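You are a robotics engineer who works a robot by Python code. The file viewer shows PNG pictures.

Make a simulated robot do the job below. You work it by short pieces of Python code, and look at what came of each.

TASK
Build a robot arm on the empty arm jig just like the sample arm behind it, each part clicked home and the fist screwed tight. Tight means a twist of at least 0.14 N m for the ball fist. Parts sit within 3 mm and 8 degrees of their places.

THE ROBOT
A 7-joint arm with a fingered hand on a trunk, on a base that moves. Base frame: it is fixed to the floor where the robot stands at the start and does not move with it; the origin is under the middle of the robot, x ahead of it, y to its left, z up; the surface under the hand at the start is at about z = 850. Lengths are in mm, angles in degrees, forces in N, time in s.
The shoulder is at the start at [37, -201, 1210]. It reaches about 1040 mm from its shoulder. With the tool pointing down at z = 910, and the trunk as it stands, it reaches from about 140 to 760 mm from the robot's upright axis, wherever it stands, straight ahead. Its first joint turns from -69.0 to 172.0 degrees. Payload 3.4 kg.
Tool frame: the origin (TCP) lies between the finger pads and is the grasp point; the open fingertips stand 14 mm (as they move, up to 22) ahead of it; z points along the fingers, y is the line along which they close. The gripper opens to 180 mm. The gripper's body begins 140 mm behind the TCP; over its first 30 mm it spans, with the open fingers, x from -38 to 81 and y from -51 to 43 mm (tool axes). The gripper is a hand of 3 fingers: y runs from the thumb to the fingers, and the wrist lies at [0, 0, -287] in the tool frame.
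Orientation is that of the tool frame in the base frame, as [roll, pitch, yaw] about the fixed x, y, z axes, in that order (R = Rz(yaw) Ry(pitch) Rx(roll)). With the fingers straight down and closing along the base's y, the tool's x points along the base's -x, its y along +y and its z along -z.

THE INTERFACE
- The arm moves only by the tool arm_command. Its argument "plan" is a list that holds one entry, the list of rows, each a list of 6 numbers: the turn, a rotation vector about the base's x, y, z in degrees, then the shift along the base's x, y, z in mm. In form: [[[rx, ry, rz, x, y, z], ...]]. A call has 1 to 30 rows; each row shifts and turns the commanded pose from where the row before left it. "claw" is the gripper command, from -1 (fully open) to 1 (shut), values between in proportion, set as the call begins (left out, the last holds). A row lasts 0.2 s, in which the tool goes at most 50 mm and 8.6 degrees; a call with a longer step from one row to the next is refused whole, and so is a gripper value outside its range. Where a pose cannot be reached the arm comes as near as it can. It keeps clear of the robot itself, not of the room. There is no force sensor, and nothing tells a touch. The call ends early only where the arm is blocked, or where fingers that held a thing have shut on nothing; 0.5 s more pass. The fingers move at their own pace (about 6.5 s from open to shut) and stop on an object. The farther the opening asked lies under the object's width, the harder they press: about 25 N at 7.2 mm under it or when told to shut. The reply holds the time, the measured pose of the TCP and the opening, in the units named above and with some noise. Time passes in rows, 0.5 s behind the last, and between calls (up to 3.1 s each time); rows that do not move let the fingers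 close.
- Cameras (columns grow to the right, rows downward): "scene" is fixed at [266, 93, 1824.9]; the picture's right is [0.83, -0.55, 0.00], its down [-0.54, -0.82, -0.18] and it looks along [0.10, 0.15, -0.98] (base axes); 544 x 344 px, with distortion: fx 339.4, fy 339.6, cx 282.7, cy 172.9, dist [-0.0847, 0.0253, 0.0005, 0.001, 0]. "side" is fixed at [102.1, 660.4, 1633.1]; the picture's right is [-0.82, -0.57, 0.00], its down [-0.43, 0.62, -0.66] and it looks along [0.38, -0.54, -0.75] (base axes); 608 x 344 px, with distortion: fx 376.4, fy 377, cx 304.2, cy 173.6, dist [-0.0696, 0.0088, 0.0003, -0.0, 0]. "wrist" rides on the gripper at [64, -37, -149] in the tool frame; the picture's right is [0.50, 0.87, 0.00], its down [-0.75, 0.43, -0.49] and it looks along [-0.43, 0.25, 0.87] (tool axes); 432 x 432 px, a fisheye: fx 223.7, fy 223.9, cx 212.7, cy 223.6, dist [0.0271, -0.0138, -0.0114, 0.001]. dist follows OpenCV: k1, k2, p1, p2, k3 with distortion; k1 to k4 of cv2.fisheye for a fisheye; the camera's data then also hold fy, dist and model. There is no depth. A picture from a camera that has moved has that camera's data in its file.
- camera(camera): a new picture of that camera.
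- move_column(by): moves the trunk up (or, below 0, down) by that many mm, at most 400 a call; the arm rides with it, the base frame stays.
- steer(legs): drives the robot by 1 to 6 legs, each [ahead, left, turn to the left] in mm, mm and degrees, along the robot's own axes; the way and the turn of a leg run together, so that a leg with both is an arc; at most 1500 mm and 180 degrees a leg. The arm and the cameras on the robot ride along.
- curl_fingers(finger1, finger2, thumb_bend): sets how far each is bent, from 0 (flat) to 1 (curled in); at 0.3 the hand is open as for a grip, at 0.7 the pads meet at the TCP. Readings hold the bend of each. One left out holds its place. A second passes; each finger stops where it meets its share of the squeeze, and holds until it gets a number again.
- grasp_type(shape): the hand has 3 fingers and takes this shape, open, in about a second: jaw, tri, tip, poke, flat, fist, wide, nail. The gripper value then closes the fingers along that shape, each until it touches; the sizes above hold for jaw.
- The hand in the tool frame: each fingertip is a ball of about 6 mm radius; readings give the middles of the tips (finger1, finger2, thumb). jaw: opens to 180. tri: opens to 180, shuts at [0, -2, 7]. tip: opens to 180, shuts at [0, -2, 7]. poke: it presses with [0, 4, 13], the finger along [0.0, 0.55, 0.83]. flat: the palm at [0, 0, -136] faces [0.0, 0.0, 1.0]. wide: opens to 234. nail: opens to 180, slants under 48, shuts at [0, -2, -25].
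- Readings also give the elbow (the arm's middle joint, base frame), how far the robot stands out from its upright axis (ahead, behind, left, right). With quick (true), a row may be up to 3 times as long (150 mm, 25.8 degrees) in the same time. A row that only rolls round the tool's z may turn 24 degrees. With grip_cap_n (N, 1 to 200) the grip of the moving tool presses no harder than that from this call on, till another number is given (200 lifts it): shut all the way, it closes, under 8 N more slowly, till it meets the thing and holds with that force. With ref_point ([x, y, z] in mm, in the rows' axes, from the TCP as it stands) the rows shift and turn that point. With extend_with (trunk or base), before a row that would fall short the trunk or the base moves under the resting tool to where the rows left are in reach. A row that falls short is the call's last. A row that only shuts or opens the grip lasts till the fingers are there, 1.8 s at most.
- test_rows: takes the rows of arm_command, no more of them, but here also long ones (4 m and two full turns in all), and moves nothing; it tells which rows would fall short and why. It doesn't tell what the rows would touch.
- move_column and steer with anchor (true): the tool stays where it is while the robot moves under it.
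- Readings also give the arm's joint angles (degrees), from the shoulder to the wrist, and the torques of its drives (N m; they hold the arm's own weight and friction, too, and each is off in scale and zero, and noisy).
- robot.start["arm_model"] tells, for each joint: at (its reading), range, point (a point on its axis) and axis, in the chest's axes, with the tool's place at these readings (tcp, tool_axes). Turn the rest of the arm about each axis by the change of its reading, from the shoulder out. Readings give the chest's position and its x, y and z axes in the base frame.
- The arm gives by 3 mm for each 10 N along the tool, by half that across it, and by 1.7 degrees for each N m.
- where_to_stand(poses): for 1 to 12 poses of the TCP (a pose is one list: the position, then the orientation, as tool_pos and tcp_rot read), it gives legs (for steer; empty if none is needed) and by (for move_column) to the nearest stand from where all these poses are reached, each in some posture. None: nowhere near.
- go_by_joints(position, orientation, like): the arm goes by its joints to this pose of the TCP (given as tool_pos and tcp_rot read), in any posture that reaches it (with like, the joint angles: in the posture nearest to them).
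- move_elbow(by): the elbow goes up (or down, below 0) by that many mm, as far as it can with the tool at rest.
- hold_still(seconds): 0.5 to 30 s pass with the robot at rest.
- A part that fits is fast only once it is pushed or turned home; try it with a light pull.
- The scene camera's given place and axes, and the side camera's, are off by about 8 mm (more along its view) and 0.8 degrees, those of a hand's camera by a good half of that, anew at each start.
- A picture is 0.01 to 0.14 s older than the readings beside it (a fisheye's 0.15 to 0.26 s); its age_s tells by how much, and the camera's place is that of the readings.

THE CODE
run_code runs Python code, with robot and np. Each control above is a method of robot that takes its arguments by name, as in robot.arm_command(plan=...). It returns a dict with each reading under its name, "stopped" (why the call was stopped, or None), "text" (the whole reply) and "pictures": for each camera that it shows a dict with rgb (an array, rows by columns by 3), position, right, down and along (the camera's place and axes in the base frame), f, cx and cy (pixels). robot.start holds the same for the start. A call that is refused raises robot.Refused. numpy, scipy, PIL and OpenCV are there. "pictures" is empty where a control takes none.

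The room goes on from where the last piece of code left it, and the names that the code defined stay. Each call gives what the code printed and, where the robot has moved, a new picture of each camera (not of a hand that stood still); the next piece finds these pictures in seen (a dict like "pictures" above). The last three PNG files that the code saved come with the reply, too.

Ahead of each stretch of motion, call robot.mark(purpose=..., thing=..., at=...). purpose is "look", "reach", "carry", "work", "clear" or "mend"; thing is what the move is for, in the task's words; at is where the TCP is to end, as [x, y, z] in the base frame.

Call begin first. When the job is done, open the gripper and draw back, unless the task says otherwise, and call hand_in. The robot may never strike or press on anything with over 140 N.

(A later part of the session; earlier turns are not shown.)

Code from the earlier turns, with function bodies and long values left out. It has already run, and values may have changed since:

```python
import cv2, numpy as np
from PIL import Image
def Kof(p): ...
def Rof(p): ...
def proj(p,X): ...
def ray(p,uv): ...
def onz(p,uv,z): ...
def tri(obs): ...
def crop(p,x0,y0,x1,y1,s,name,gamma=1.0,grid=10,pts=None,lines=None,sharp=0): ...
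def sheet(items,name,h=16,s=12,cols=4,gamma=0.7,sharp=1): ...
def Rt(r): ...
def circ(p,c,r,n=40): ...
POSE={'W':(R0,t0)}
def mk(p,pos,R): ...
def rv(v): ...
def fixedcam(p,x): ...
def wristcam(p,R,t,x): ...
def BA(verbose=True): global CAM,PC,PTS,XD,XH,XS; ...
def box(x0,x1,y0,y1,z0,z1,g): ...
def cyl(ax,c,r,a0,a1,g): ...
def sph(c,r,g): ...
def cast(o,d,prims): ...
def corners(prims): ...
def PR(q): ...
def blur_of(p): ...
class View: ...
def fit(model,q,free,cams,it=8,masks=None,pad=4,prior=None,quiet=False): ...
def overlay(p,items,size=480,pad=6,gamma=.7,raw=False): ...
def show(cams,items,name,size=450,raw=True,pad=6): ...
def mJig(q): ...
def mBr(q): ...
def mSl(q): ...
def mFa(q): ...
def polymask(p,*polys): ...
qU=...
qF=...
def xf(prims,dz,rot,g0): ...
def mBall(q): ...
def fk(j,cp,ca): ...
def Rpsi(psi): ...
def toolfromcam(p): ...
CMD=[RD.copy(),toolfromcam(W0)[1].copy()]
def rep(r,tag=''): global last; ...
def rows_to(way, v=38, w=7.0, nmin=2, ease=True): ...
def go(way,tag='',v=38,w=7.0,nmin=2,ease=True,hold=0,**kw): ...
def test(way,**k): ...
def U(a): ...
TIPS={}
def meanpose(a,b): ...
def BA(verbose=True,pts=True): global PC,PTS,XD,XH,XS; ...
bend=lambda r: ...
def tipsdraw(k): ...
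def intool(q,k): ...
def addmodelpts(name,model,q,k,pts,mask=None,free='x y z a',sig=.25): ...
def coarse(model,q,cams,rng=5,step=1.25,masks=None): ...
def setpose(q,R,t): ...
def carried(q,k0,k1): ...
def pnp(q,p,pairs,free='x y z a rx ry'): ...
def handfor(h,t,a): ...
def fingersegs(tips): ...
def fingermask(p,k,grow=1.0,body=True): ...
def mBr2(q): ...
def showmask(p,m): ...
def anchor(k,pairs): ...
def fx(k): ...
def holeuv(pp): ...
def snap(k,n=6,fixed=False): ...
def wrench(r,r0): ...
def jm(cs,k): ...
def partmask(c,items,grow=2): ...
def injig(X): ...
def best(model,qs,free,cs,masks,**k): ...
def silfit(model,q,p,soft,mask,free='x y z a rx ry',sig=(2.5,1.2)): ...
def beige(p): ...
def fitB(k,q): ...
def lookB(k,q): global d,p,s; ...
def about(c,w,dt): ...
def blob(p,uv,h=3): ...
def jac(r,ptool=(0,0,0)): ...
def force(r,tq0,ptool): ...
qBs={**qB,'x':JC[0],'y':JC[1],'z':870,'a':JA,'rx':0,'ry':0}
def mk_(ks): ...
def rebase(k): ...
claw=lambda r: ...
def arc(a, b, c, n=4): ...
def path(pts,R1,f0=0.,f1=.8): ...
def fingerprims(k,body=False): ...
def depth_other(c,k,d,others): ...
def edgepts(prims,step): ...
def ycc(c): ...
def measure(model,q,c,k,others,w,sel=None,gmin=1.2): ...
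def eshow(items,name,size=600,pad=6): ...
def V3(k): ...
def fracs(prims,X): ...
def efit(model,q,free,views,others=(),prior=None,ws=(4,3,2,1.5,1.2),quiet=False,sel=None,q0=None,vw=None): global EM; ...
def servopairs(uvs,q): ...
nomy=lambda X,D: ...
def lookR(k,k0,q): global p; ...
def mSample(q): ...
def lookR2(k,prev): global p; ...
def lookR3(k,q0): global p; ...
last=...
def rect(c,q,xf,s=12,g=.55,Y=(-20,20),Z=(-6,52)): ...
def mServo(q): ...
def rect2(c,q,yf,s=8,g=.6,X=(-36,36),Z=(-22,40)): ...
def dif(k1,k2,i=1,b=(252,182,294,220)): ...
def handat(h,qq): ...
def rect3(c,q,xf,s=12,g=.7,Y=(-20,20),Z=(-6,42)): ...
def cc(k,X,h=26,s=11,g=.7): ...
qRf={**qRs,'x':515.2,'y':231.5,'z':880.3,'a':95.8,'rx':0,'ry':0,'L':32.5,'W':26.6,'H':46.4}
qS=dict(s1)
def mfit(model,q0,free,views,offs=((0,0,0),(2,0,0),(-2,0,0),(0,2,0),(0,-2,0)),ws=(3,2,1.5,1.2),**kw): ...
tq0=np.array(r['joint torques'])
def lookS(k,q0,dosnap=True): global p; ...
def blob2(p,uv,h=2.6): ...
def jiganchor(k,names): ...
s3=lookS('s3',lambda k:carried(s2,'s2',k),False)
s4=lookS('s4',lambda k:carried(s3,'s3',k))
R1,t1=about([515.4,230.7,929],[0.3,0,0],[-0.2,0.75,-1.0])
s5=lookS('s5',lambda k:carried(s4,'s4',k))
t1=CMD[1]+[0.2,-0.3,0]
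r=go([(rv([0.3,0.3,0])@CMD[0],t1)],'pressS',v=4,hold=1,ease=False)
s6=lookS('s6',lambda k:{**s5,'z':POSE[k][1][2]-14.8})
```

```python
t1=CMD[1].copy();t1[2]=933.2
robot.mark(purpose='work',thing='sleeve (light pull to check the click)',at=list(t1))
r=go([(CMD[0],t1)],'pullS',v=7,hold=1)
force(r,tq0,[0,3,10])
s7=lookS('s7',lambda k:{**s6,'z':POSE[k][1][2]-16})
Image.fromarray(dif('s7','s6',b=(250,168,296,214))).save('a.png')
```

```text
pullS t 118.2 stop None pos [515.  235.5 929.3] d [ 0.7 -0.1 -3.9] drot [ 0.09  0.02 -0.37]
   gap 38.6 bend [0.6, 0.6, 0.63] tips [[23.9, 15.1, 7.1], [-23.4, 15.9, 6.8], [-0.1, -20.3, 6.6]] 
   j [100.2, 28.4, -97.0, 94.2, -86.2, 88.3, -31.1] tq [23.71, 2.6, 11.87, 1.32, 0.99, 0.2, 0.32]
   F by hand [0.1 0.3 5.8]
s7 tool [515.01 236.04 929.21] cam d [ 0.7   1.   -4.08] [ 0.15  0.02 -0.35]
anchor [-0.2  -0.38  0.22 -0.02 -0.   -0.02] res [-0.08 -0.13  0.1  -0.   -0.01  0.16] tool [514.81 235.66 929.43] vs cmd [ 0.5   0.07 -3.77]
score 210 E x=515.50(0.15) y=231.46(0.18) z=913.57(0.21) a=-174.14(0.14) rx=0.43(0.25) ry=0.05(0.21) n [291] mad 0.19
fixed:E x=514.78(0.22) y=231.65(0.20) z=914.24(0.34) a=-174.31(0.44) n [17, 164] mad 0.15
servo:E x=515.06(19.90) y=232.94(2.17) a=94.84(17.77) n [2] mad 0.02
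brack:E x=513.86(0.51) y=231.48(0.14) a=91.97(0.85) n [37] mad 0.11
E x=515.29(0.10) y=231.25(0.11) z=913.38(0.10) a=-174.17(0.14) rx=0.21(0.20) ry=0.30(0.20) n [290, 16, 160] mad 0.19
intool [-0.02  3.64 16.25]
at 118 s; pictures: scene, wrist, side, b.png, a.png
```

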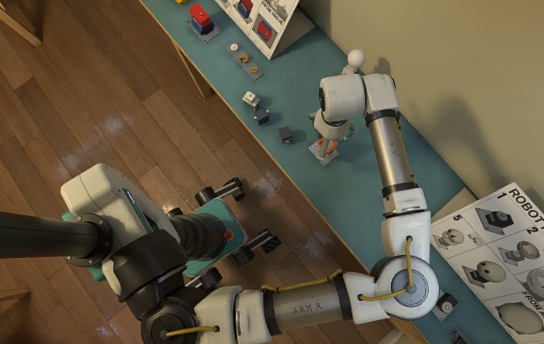

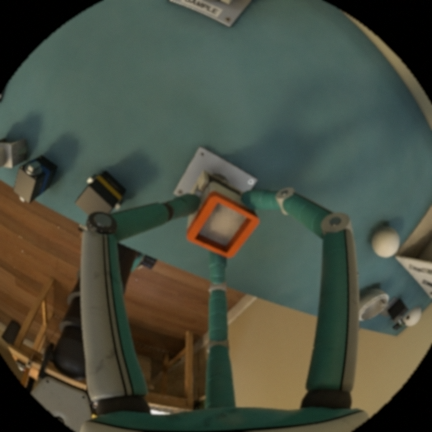

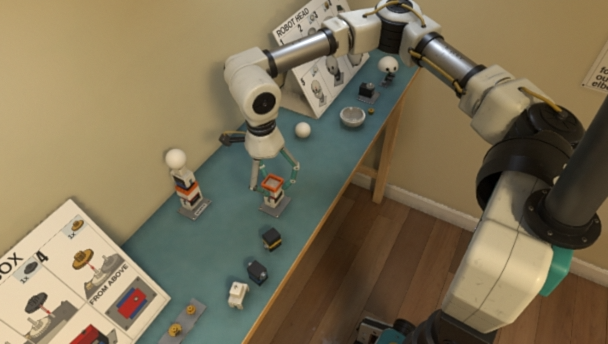

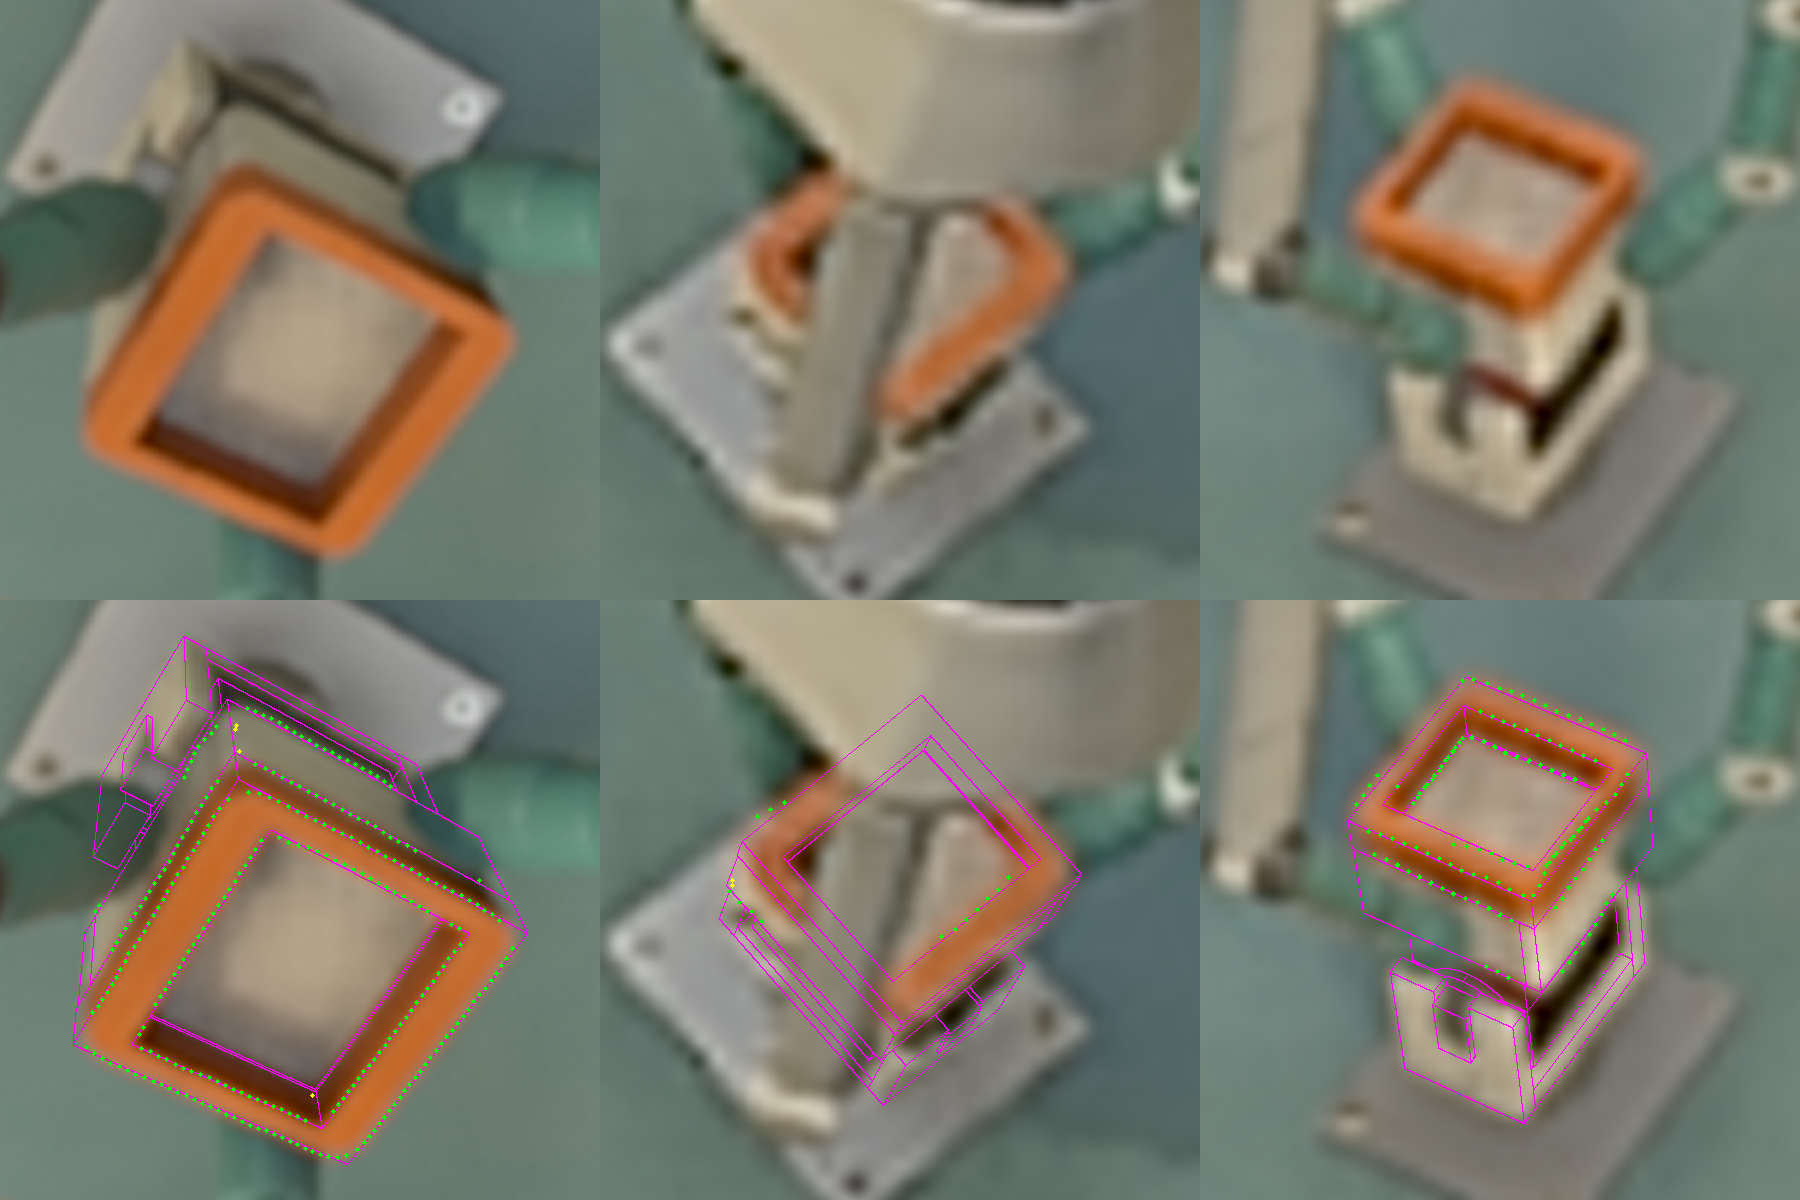

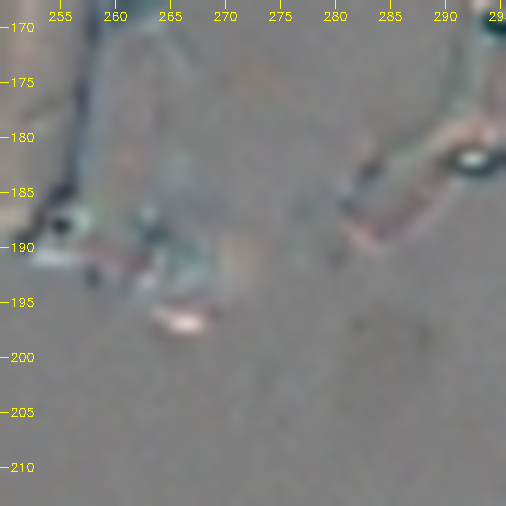

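```python
qSf={**qS,'x':515.25,'y':231.4,'z':913.3,'a':185.8,'rx':0,'ry':0}
for k in ['s3','s4','s7','r11','r16','r23','w22']:
    print(k,end=' ');u=mfit(mServo,{**qU,'x':419.5,'y':414.5,'a':-2.3,'L':32.5,'W':26.6,'H':46.4},'x y a',[(CAM[k],k)],others=[(mFa,qF)])
u0=mfit(mServo,u,'x y a',V3('s7'),others=[(mFa,qF)]);eshow([(mServo,u0)],'a.png')
x0,y0=CMD[1][:2]
psiU=u0['a']+270;tU=np.array([u0['x'],u0['y'],904.])-8.5*np.r_[np.cos(np.radians(u0['a'])),np.sin(np.radians(u0['a'])),0];print(psiU,tU)
pts=[[x0,y0,950]]+arc([x0,y0,950],[x0,y0,975],[485,287,972],3)+arc([485,287,972],[tU[0],tU[1],965],tU,5)
way=path(pts,Rpsi(psiU),.08,.88);test(way);print(len(rows_to(way,40,8.4)))
```

```text
s3 score 84 E x=418.98(0.15) y=414.30(0.08) a=-5.04(0.36) n [187] mad 0.22
s4 score 81 E x=418.39(0.15) y=412.35(0.08) a=-4.60(0.39) n [198] mad 0.21
s7 score 92 E x=418.93(0.12) y=414.20(0.07) a=-4.77(0.35) n [205] mad 0.24
r11 score 61 E x=418.51(0.12) y=414.49(0.14) a=-3.03(0.64) n [155] mad 0.35
r16 score 58 E x=417.47(0.12) y=413.87(0.13) a=-3.47(0.59) n [158] mad 0.52
r23 score 58 E x=418.49(0.12) y=414.29(0.12) a=-3.66(0.56) n [159] mad 0.46
w22 score 57 E x=417.35(0.13) y=416.01(0.12) a=-4.05(0.50) n [155] mad 0.38
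score 166 E x=419.02(0.10) y=414.42(0.06) a=-4.61(0.32) n [207, 43, 69] mad 0.27
265.3942678763351 [410.55 415.1  904.  ]
every row is in reach
fingertips at the last pose, as now bent (base frame): [[428.0, 438.0, 896.0], [425.0, 390.0, 896.0], [391.0, 417.0, 897.0]]
12
at 118 s; pictures: scene, wrist, side, a.png
```

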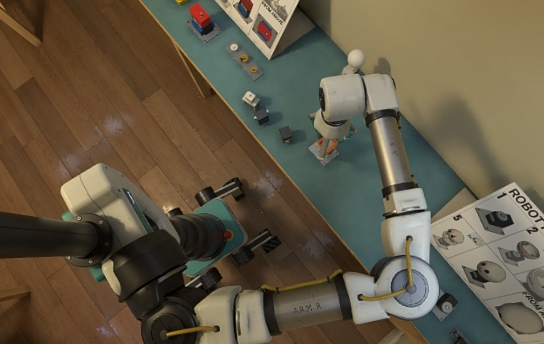

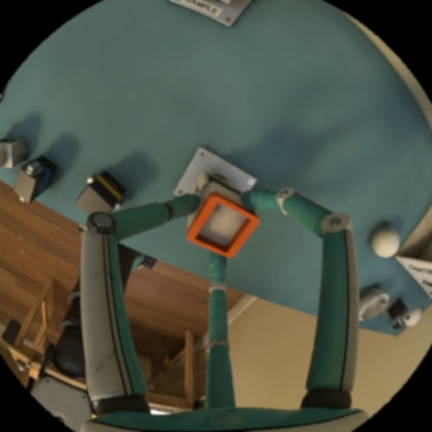

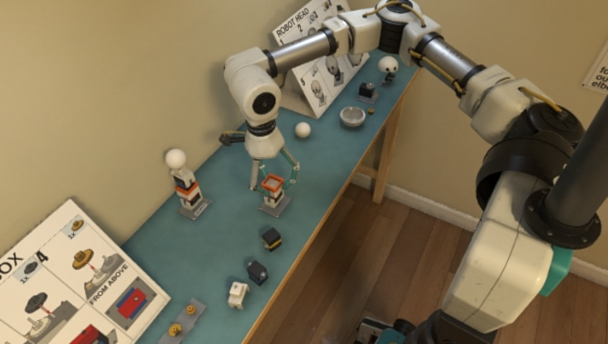

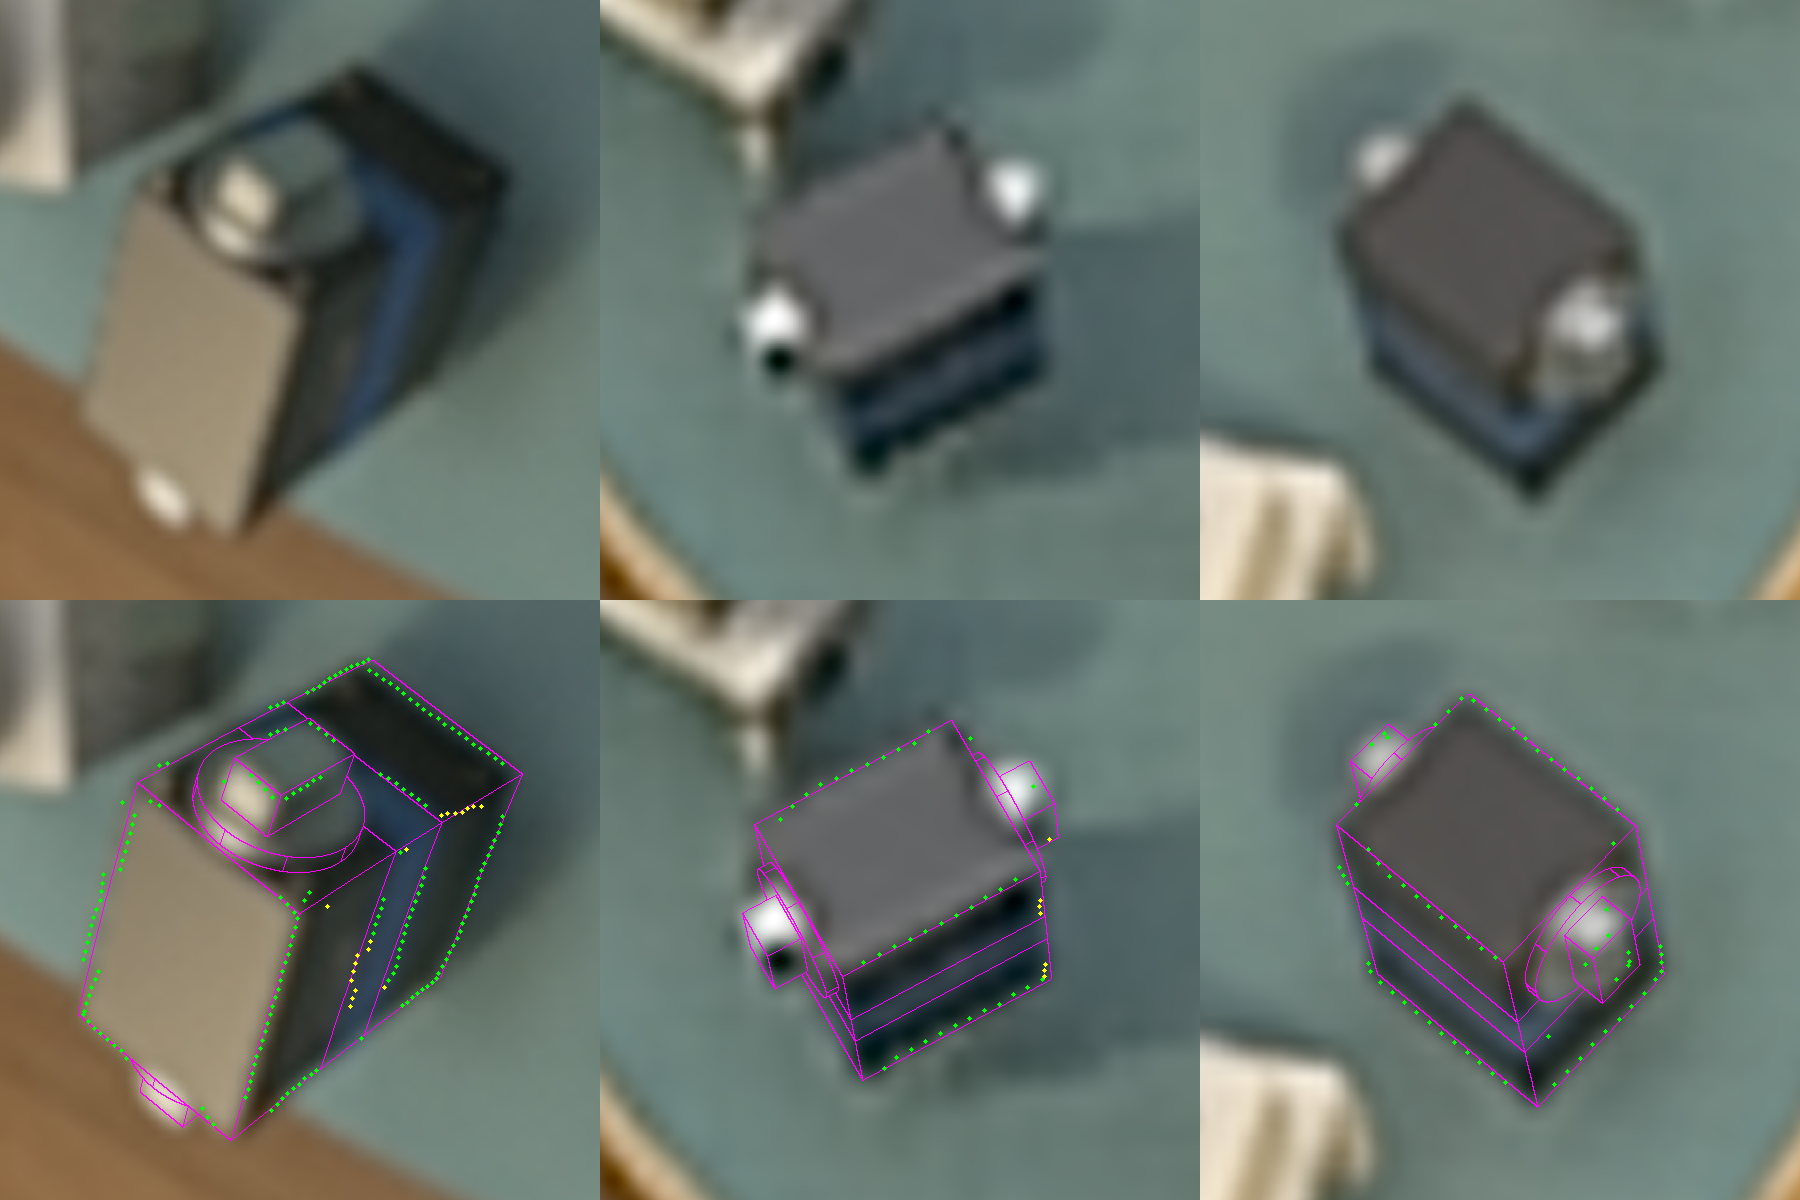

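```python
robot.mark(purpose='clear',thing='sleeve',at=[x0,y0,930])
r=go([(CMD[0],[x0,y0,930])],'relS',nmin=1,hold=1,claw=claw(34.5))
assert r['finger_gap']>48
tU[0]+=1
pts=[[x0,y0,952]]+arc([x0,y0,952],[x0,y0,975],[485,287,972],3)+arc([485,287,972],[tU[0],tU[1],965],tU,5)
way=path(pts,Rpsi(psiU),.08,.88)
robot.mark(purpose='reach',thing='blue servo',at=[tU[0],tU[1],890])
r=go(way,'toU',v=34,w=8.2,hold=2)
snap('u1',fixed=True);p=CAM['u1']
u1=mfit(mServo,u0,'x y a',[(p,'u1')],others=[(mFa,qF)])
u1b=efit(mServo,u1,'x y a L W H b0 b1',[(p,'u1')],ws=(2,1.5,1.2));eshow([(mServo,u1b)],'b.png')
crop(p,100,90,300,290,5.5,'a.png',.6,sharp=1)
```

```text
relS t 119.3 stop None pos [515.  235.4 929. ] d [ 0.7 -0.2 -1. ] drot [ 0.01 -0.19 -0.27]
   gap 56.8 bend [0.57, 0.56, 0.58] tips [[30.4, 18.6, 7.4], [-31.9, 20.4, 7.4], [0.5, -32.4, 7.0]] 
   j [100.1, 28.4, -97.0, 94.1, -86.3, 88.2, -31.0] tq [20.67, 2.29, 9.42, 1.5, 0.58, 0.11, 0.28]
toU t 122.4 stop None pos [412.6 417.3 903.2] d [ 1.1  2.2 -0.8] drot [ 0.22  0.18 -0.09]
   gap 57.1 bend [0.57, 0.57, 0.57] tips [[29.3, 18.0, 7.8], [-30.4, 17.6, 7.2], [0.4, -35.1, 6.9]] 
   j [95.2, 6.5, -94.5, 93.7, -88.5, 85.5, -88.5] tq [19.44, 2.35, 9.49, 2.18, 0.58, 0.03, 0.29]
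u1 tool [412.26 416.78 903.72] cam d [0.37 1.15 0.24] [ 0.25  0.13 -0.09]
score 88 E x=416.75(0.07) y=419.08(0.04) a=-4.29(0.26) n [158] mad 0.16
E x=416.91(0.09) y=418.74(0.10) a=-3.88(0.22) L=32.57(0.18) W=26.72(0.12) H=45.60(0.28) b0=14.94(0.42) b1=25.31(0.42) n [156] mad 0.08
at 122 s; pictures: scene, wrist, side, b.png, a.png
```

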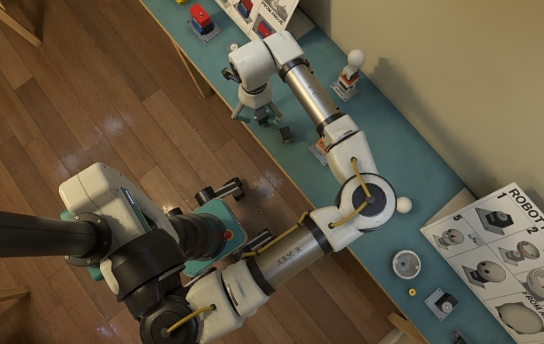

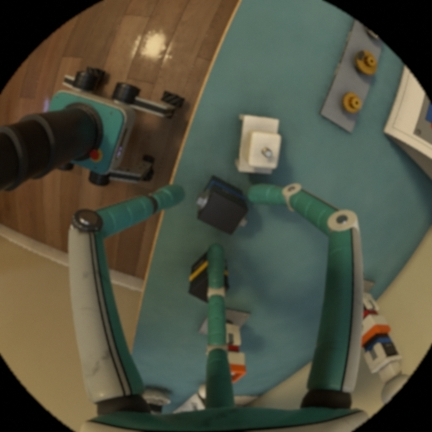

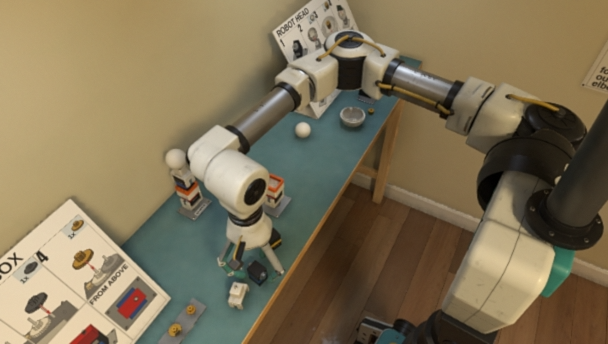

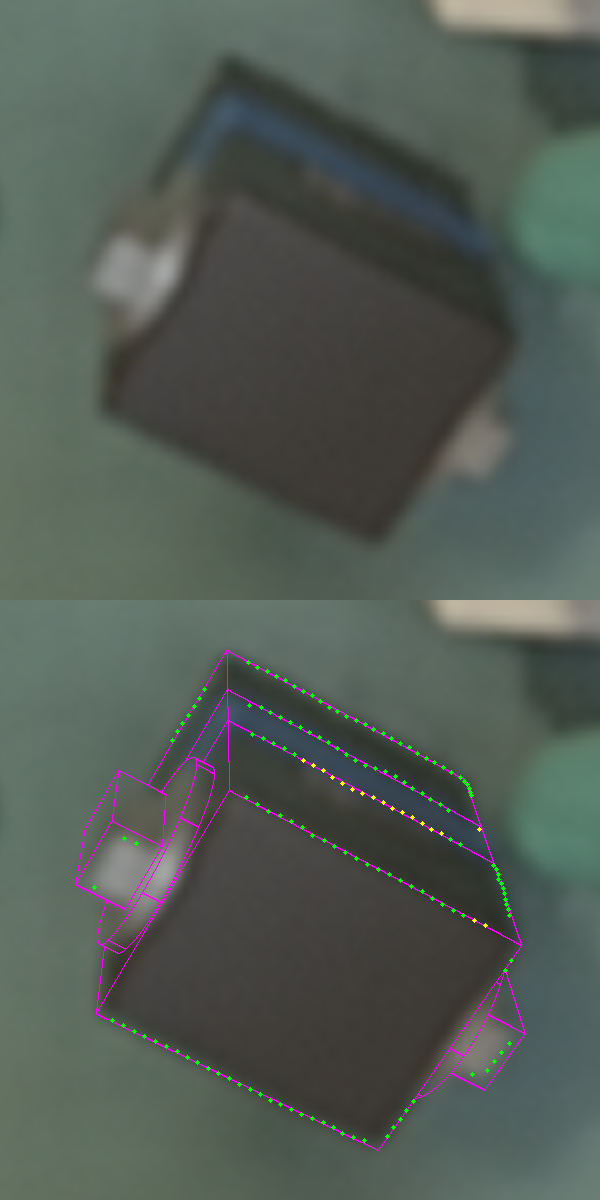

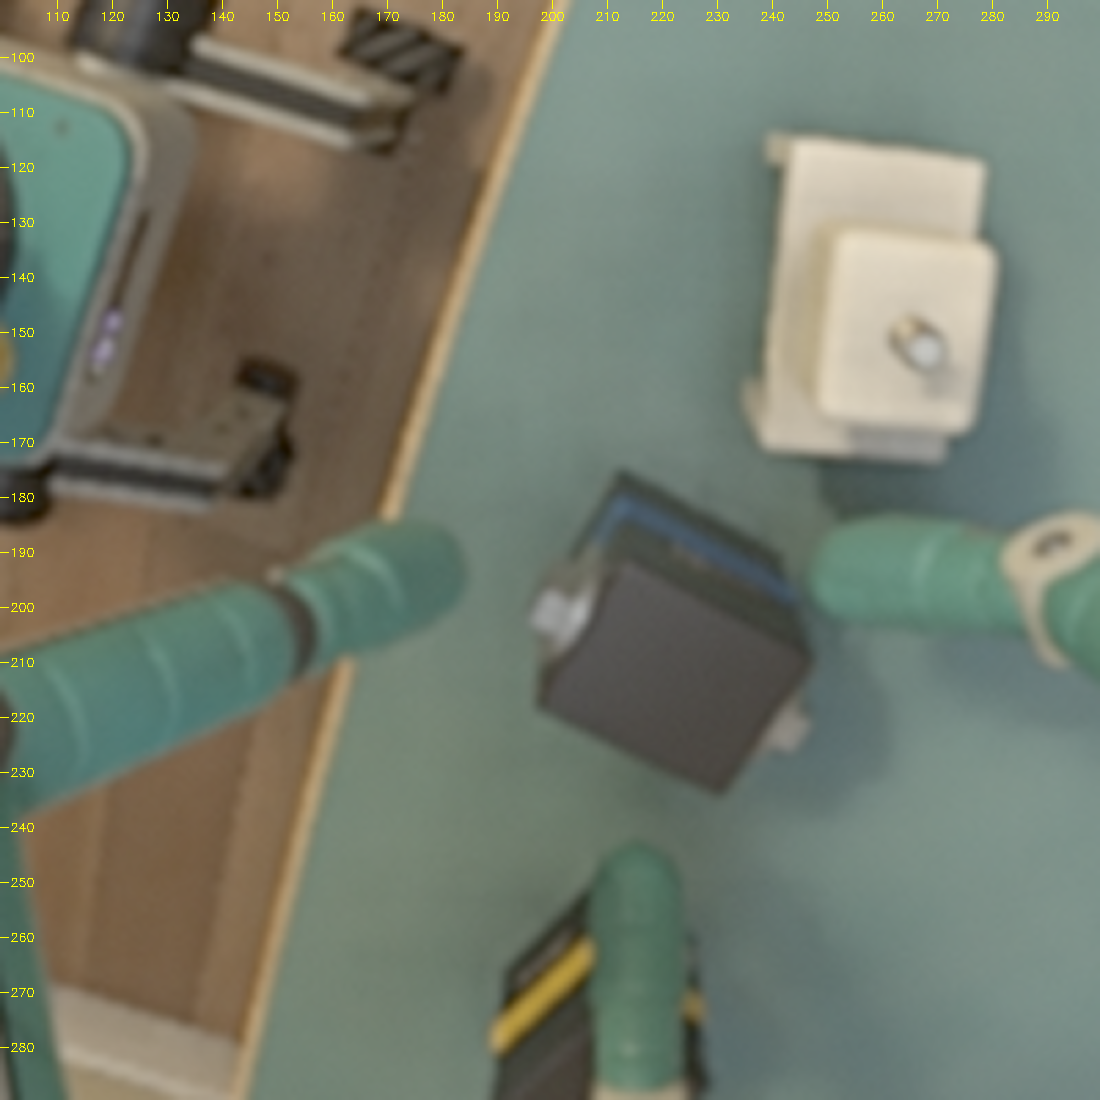

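```python
s_,d_=fx('u1');R,t=PC['u1'];T=TIPS['u1']@R.T+t
def circ(c,X,r=6):
    d=X-np.array(c['position']);d/=np.linalg.norm(d);a=np.cross(d,[0,0,1.]);a/=np.linalg.norm(a);b=np.cross(d,a)
    return proj(c,np.array([X+r*(np.cos(w)*a+np.sin(w)*b) for w in np.linspace(0,2*np.pi,25)]))
A=crop(s_,232,85,292,140,14,None,.7,sharp=1,lines=[circ(s_,X) for X in T]);B=crop(d_,222,242,288,297,14,None,.7,sharp=1,lines=[circ(d_,X) for X in T])
Image.fromarray(np.hstack([A,B])).save('a.png')
crop(p,0,0,432,432,3,'b.png',.7,grid=20,pts=[proj(p,PTS[n])[0] for n in PTS if not n.startswith('b') or n in('bluetop','bowl','button')],lines=[circ(p,X) for X in T])
efit(mServo,{**u1b,'x':419,'y':414.4},'x y a',[(s_,'u1'),(d_,'u1')]);print(last['chest position'],last['chest axes'],last['robot x, y, heading'])
```

```text
E x=419.50(0.15) y=414.72(0.10) a=-4.16(0.61) n [25, 64] mad 0.18
[21.3, 272.8, 1209.6] [[0.9981, -0.0028, -0.0623], [0.0029, 1.0, 0.0016], [0.0623, -0.0018, 0.9981]] [1.9, 268.7, 0.0]
at 122 s; pictures: a.png, b.png
```

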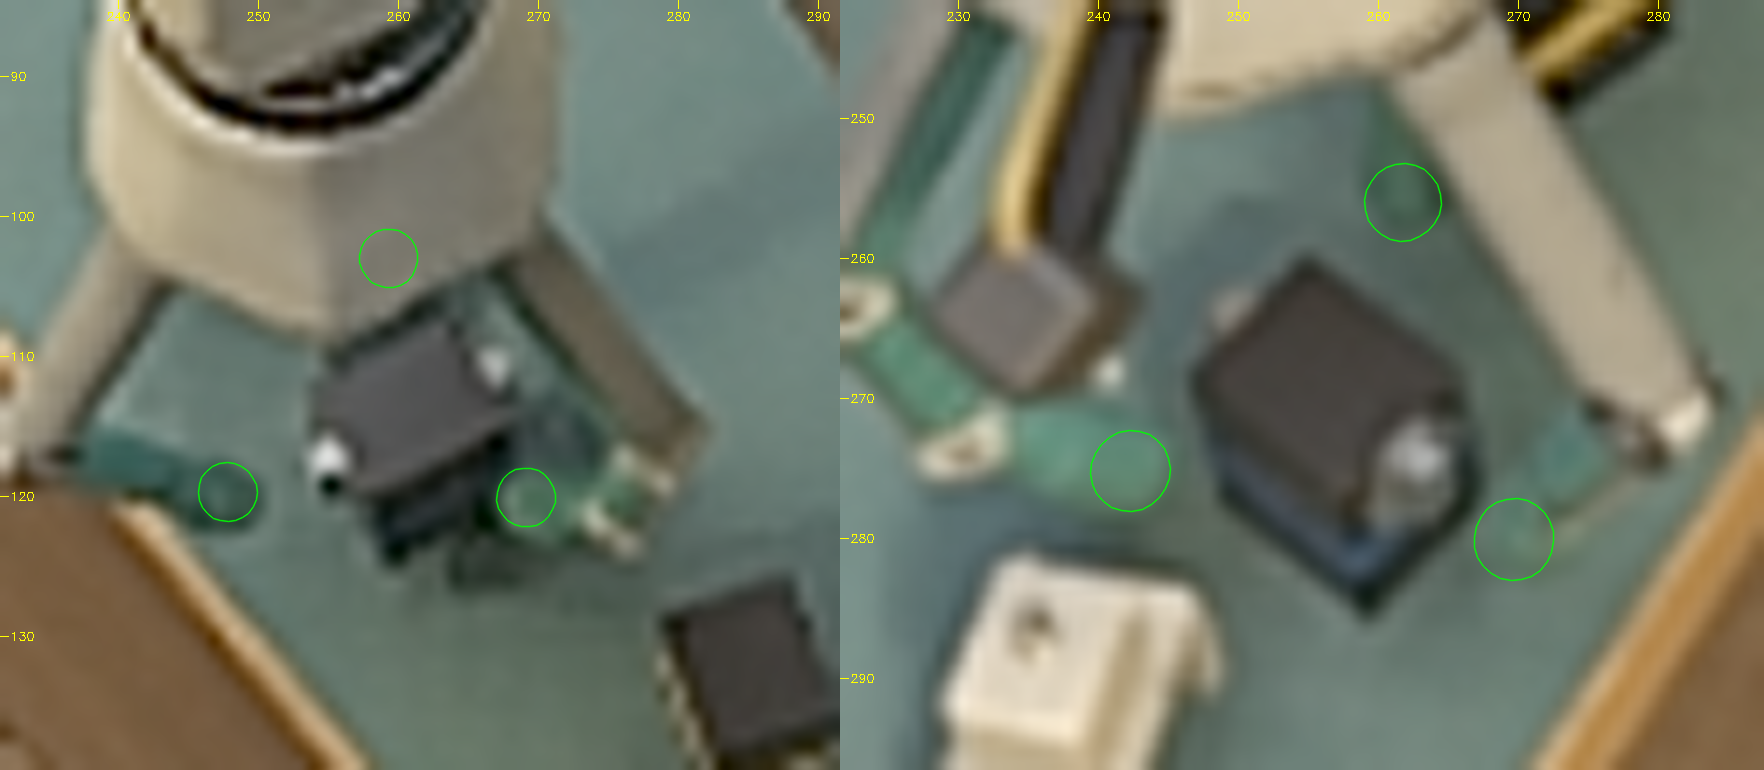

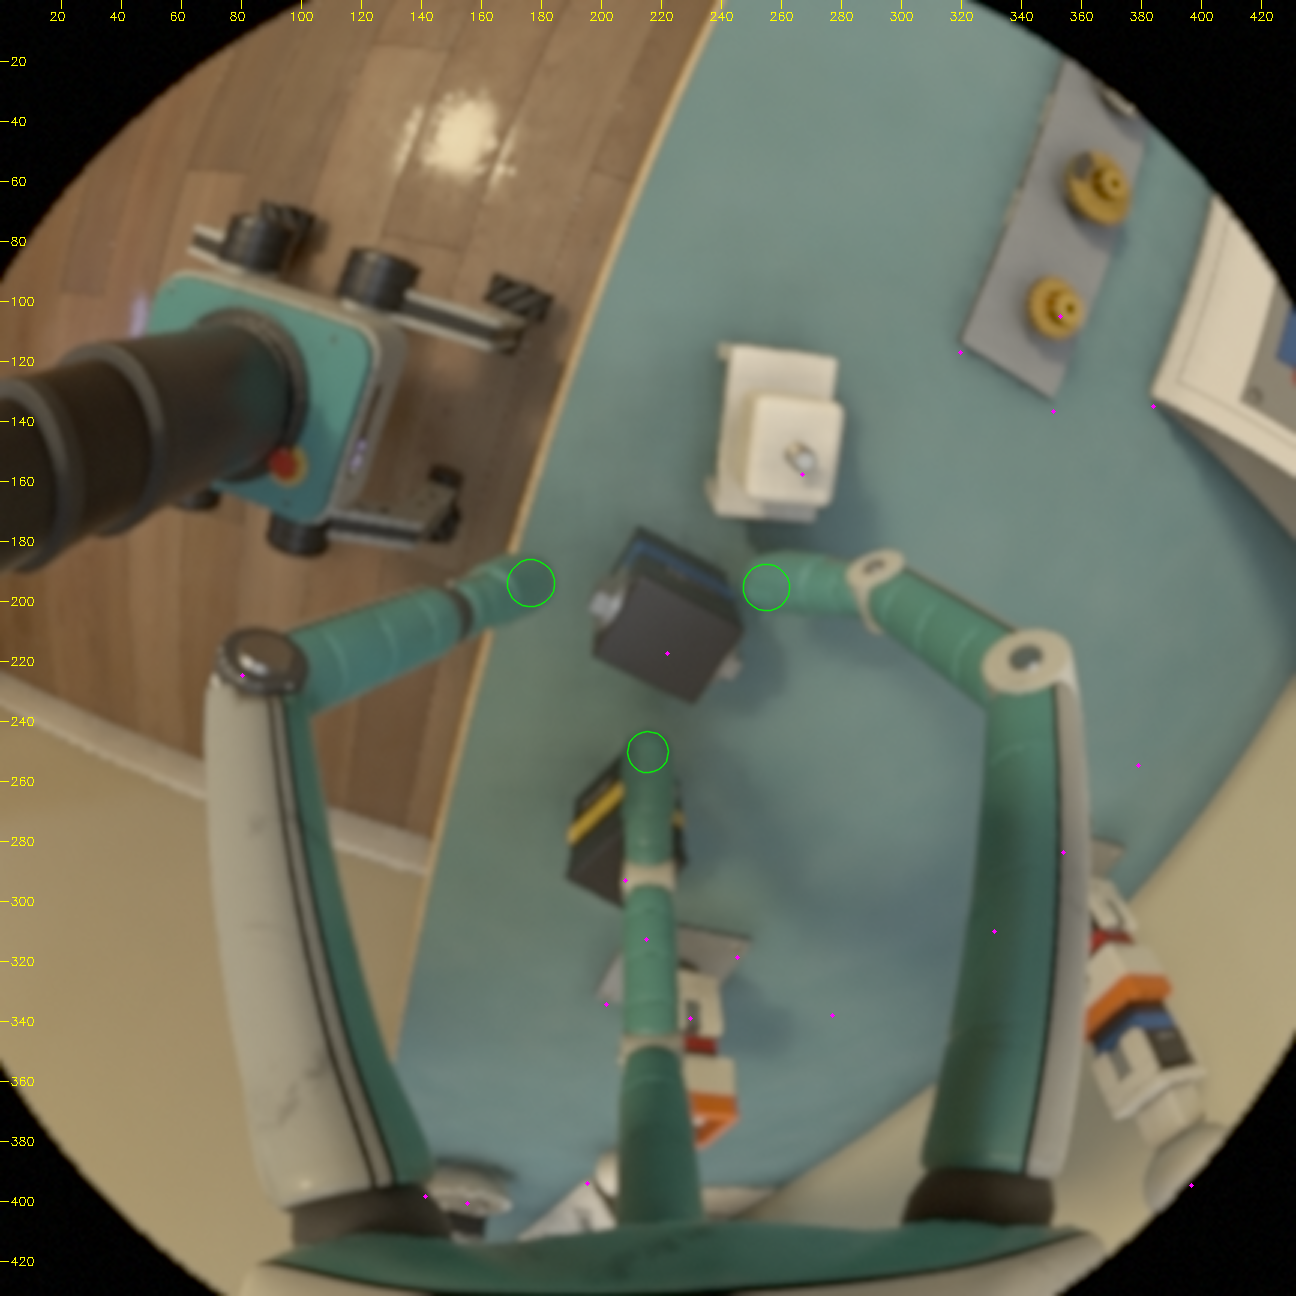

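```python
u1=efit(mServo,{**u1b,'L':32.5,'W':26.6,'H':46.1,'b0':15.4,'b1':25.7},'x y z a',[(p,'u1')],ws=(2,1.5,1.2))
rebase('u1');a=np.radians(u1['a']);tg=np.array([u1['x']-6.5*np.cos(a),u1['y']-6.5*np.sin(a),u1['z']+40.5]);print(tg)
robot.mark(purpose='reach',thing='blue servo',at=list(tg))
r=go([(Rpsi(270+u1['a']),tg)],'downU',v=16,claw=claw(27),hold=1)
snap('u2');u2=mfit(mServo,u1,'x y z a',[(CAM['u2'],'u2')],others=[(mFa,qF)]);eshow([(mServo,u2)],'b.png');h=intool(u2,'u2');print(h[0],'key',h[0]+h[1]@np.array([-23,0,34.5]))
```

```text
E x=416.89(0.12) y=418.82(0.12) z=849.74(0.31) a=-3.93(0.22) n [156] mad 0.08
[410.41 419.26 890.24]
downU t 123.7 stop None pos [409.7 419.2 889.9] d [-0.7 -0.1 -0.3] drot [ 0.18 -0.31 -0.27]
   gap 41.9 bend [0.61, 0.61, 0.6] tips [[22.8, 13.9, 6.8], [-24.0, 14.0, 8.1], [-0.5, -27.7, 7.2]] 
   j [94.3, 6.0, -95.4, 93.7, -89.9, 84.6, -88.2] tq [19.4, 2.29, 9.45, 2.25, 0.63, 0.12, 0.24]
u2 tool [409.31 418.46 889.64] cam d [-1.5  -1.55 -0.87] [ 0.15 -0.26 -0.35]
score 95 E x=416.25(0.10) y=418.03(0.12) z=850.87(0.29) a=-4.32(0.27) n [149] mad 0.16
[-0.04  6.77 38.8 ] key [  0.11 -16.06   4.19]
at 124 s; pictures: scene, wrist, side, b.png
```

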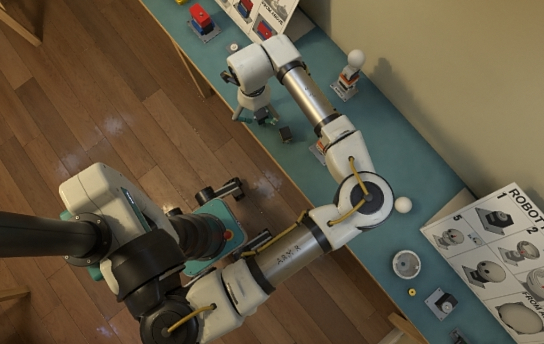

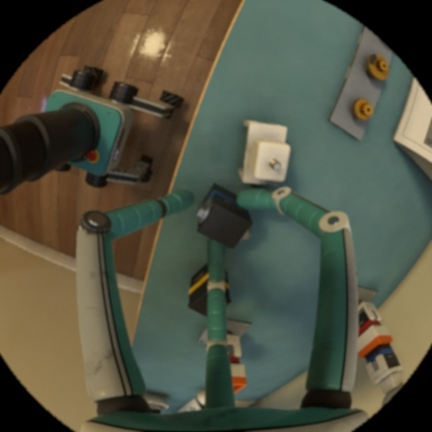

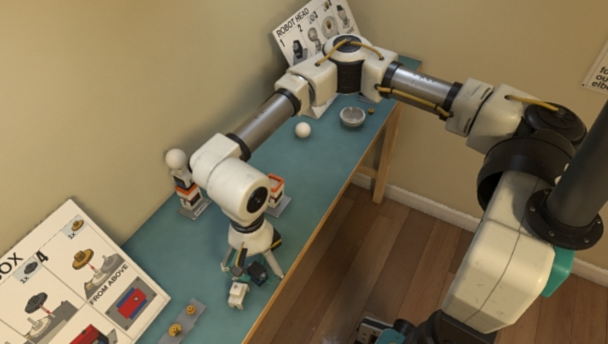

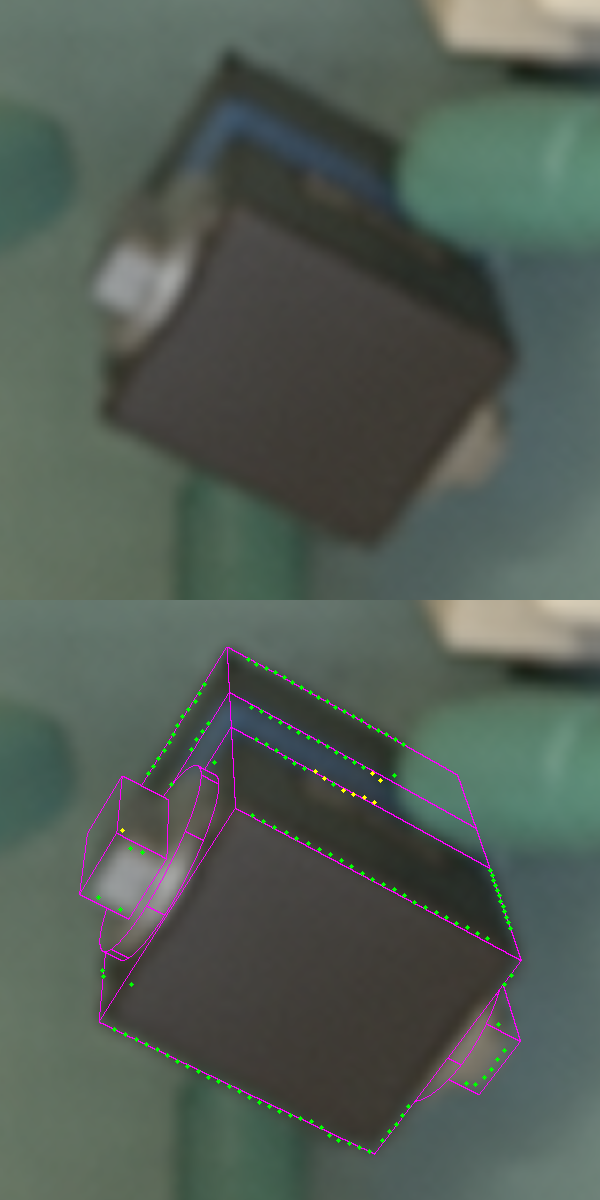

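```python
def mServo(q):
    L,W,H=q['L'],q['W'],q['H'];o=[box(-L/2,L/2,-W/2,W/2,0,q['b0'],0),box(-L/2,L/2,-W/2,W/2,q['b0'],q['b1'],1),box(-L/2,L/2,-W/2,W/2,q['b1'],H,2)]
    hz=11.5 if q['hz']<20 else H-11.5
    for e in(1,-1):
        a,b=sorted([e*L/2,e*(L/2+6.6)]);o+=[cyl(0,(0,hz),10.3,e*L/2,e*(L/2+2),4+e),box(a,b,-3.6,3.6,hz-6.8,hz+6.8,8+e)]
    return o
r=go([(CMD[0],CMD[1]+[0,0,.8])],'gripU',nmin=1,claw=1)
snap('u3');u3=mfit(mServo,{**u2,'x':u2['x']+1.5},'x y z a rx ry',[(CAM['u3'],'u3')],others=[(mFa,qF)]);eshow([(mServo,u3)],'b.png');h=intool(u3,'u3');print(h[0],'key',h[0]+h[1]@np.array([-23,0,34.5]),'top',h[0]+h[1][:,2]*46)
```

```text
gripU t 125.1 stop None pos [409.8 417.5 890. ] d [-0.6 -1.8 -1. ] drot [ 0.19 -0.21 -0.27]
   gap 30.7 bend [0.64, 0.64, 0.64] tips [[17.6, 10.0, 5.6], [-16.6, 10.7, 6.2], [-0.2, -16.3, 4.9]] 
   j [94.3, 6.1, -95.4, 93.8, -89.9, 84.6, -88.2] tq [20.25, 2.52, 9.89, 1.99, 0.65, 0.14, 0.27]
u3 tool [409.41 417.73 889.7 ] cam d [-1.39 -1.29 -1.65] [ 0.09 -0.18 -0.31]
score 90 E x=417.22(0.12) y=418.14(0.15) z=852.54(0.36) a=-4.54(0.30) rx=-0.01(0.15) ry=2.54(0.33) n [134] mad 0.14
[ 0.89  7.64 37.19] key [  1.23 -13.7    1.64] top [ 1.16  9.82 -8.76]
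at 125 s; pictures: scene, wrist, side, b.png
```

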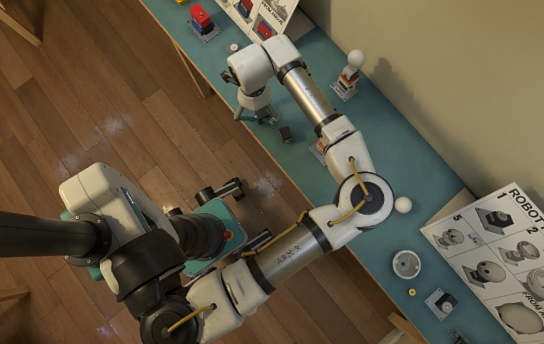

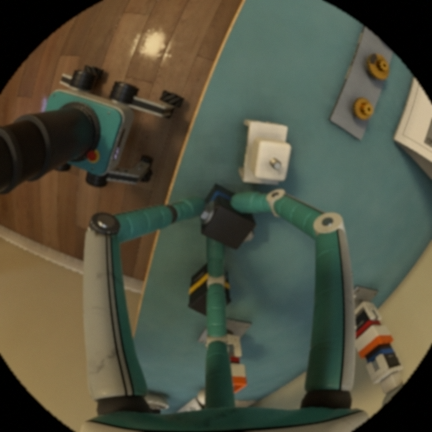

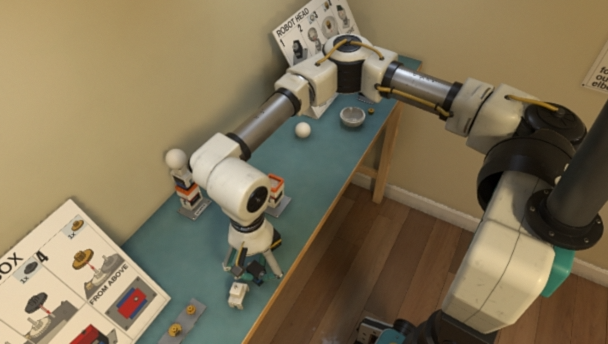

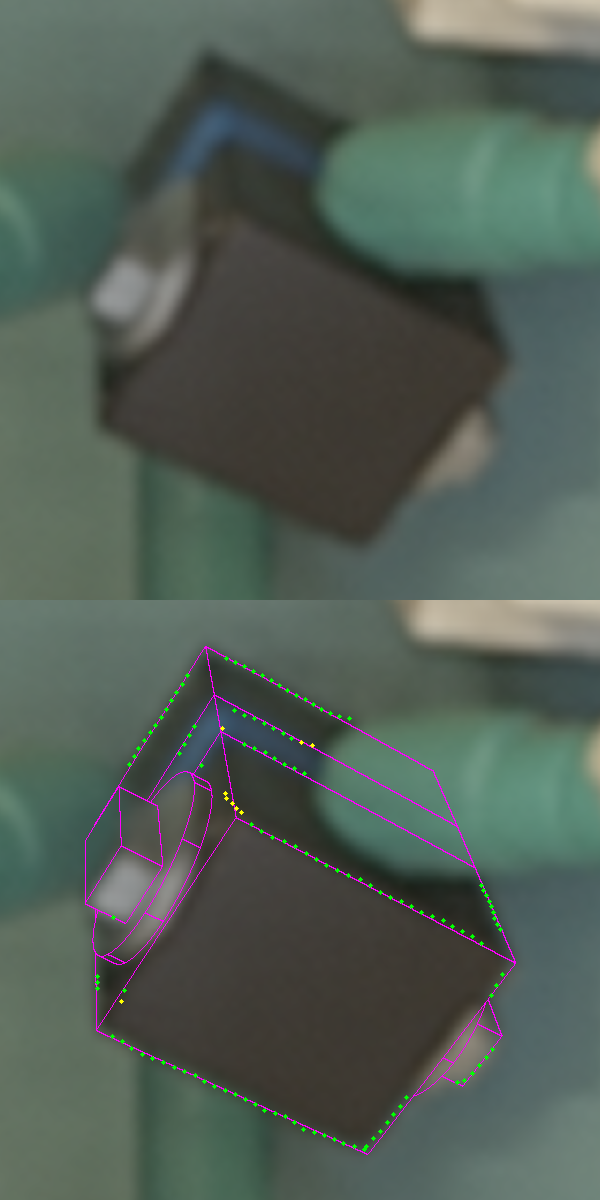

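```python
hU=intool(u3,'u3');STACK=[(mBr,qBs),(mServo,qRf),(mSl,qSf)]
R1,t1=handfor(hU,[515.25-1,231.4,949],5.8);print(t1)
p0=CMD[1].copy();mid=np.array([(p0[0]+t1[0])/2,(p0[1]+t1[1])/2,1000])
pts=[p0+[0,0,25]]+arc(p0+[0,0,25],[p0[0],p0[1],980],mid,4)+arc(mid,[t1[0],t1[1],1020],t1,5)
way=path(pts,R1,0.1,.85);test(way)
robot.mark(purpose='carry',thing='blue servo',at=[t1[0],t1[1],970])
r=go(way,'carryU',v=32,w=8,hold=2)
snap('u4',fixed=True);tq0=np.array(r['joint torques'])
crop(CAM['u4'],150,130,290,270,8,'a.png',.6,grid=10,sharp=1,pts=[proj(CAM['u4'],PTS[n])[0] for n in PTS if n.startswith('jig')])
print({n:proj(CAM['u4'],PTS[n])[0].round(0) for n in PTS if n.startswith('jig')})
```

```text
[505.03 229.3  985.78]
every row is in reach
fingertips at the last pose, as now bent (base frame): [[513.0, 247.0, 979.0], [517.0, 212.0, 979.0], [489.0, 226.0, 979.0]]
carryU t 127.9 stop None pos [503.7 227.8 984.7] d [-1.3 -1.5 -1.1] drot [ 0.08 -0.17 -0.03]
   gap 30.2 bend [0.64, 0.64, 0.64] tips [[18.3, 10.6, 6.5], [-17.1, 11.3, 6.0], [0.3, -15.1, 5.2]] 
   j [100.5, 33.0, -89.3, 99.2, -85.9, 91.9, -119.8] tq [19.67, 2.41, 9.56, 1.23, 0.54, 0.02, 0.26]
u4 tool [504.05 227.82 984.89] cam d [-0.62 -1.45 -0.7 ] [ 0.05 -0.09 -0.16]
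{'jig_far_right': array([221., 199.]), 'jig_near_right': array([190., 183.]), 'jig_near_left': array([214., 143.]), 'jig_far_left': array([245., 162.])}
at 128 s; pictures: scene, wrist, side, a.png
```

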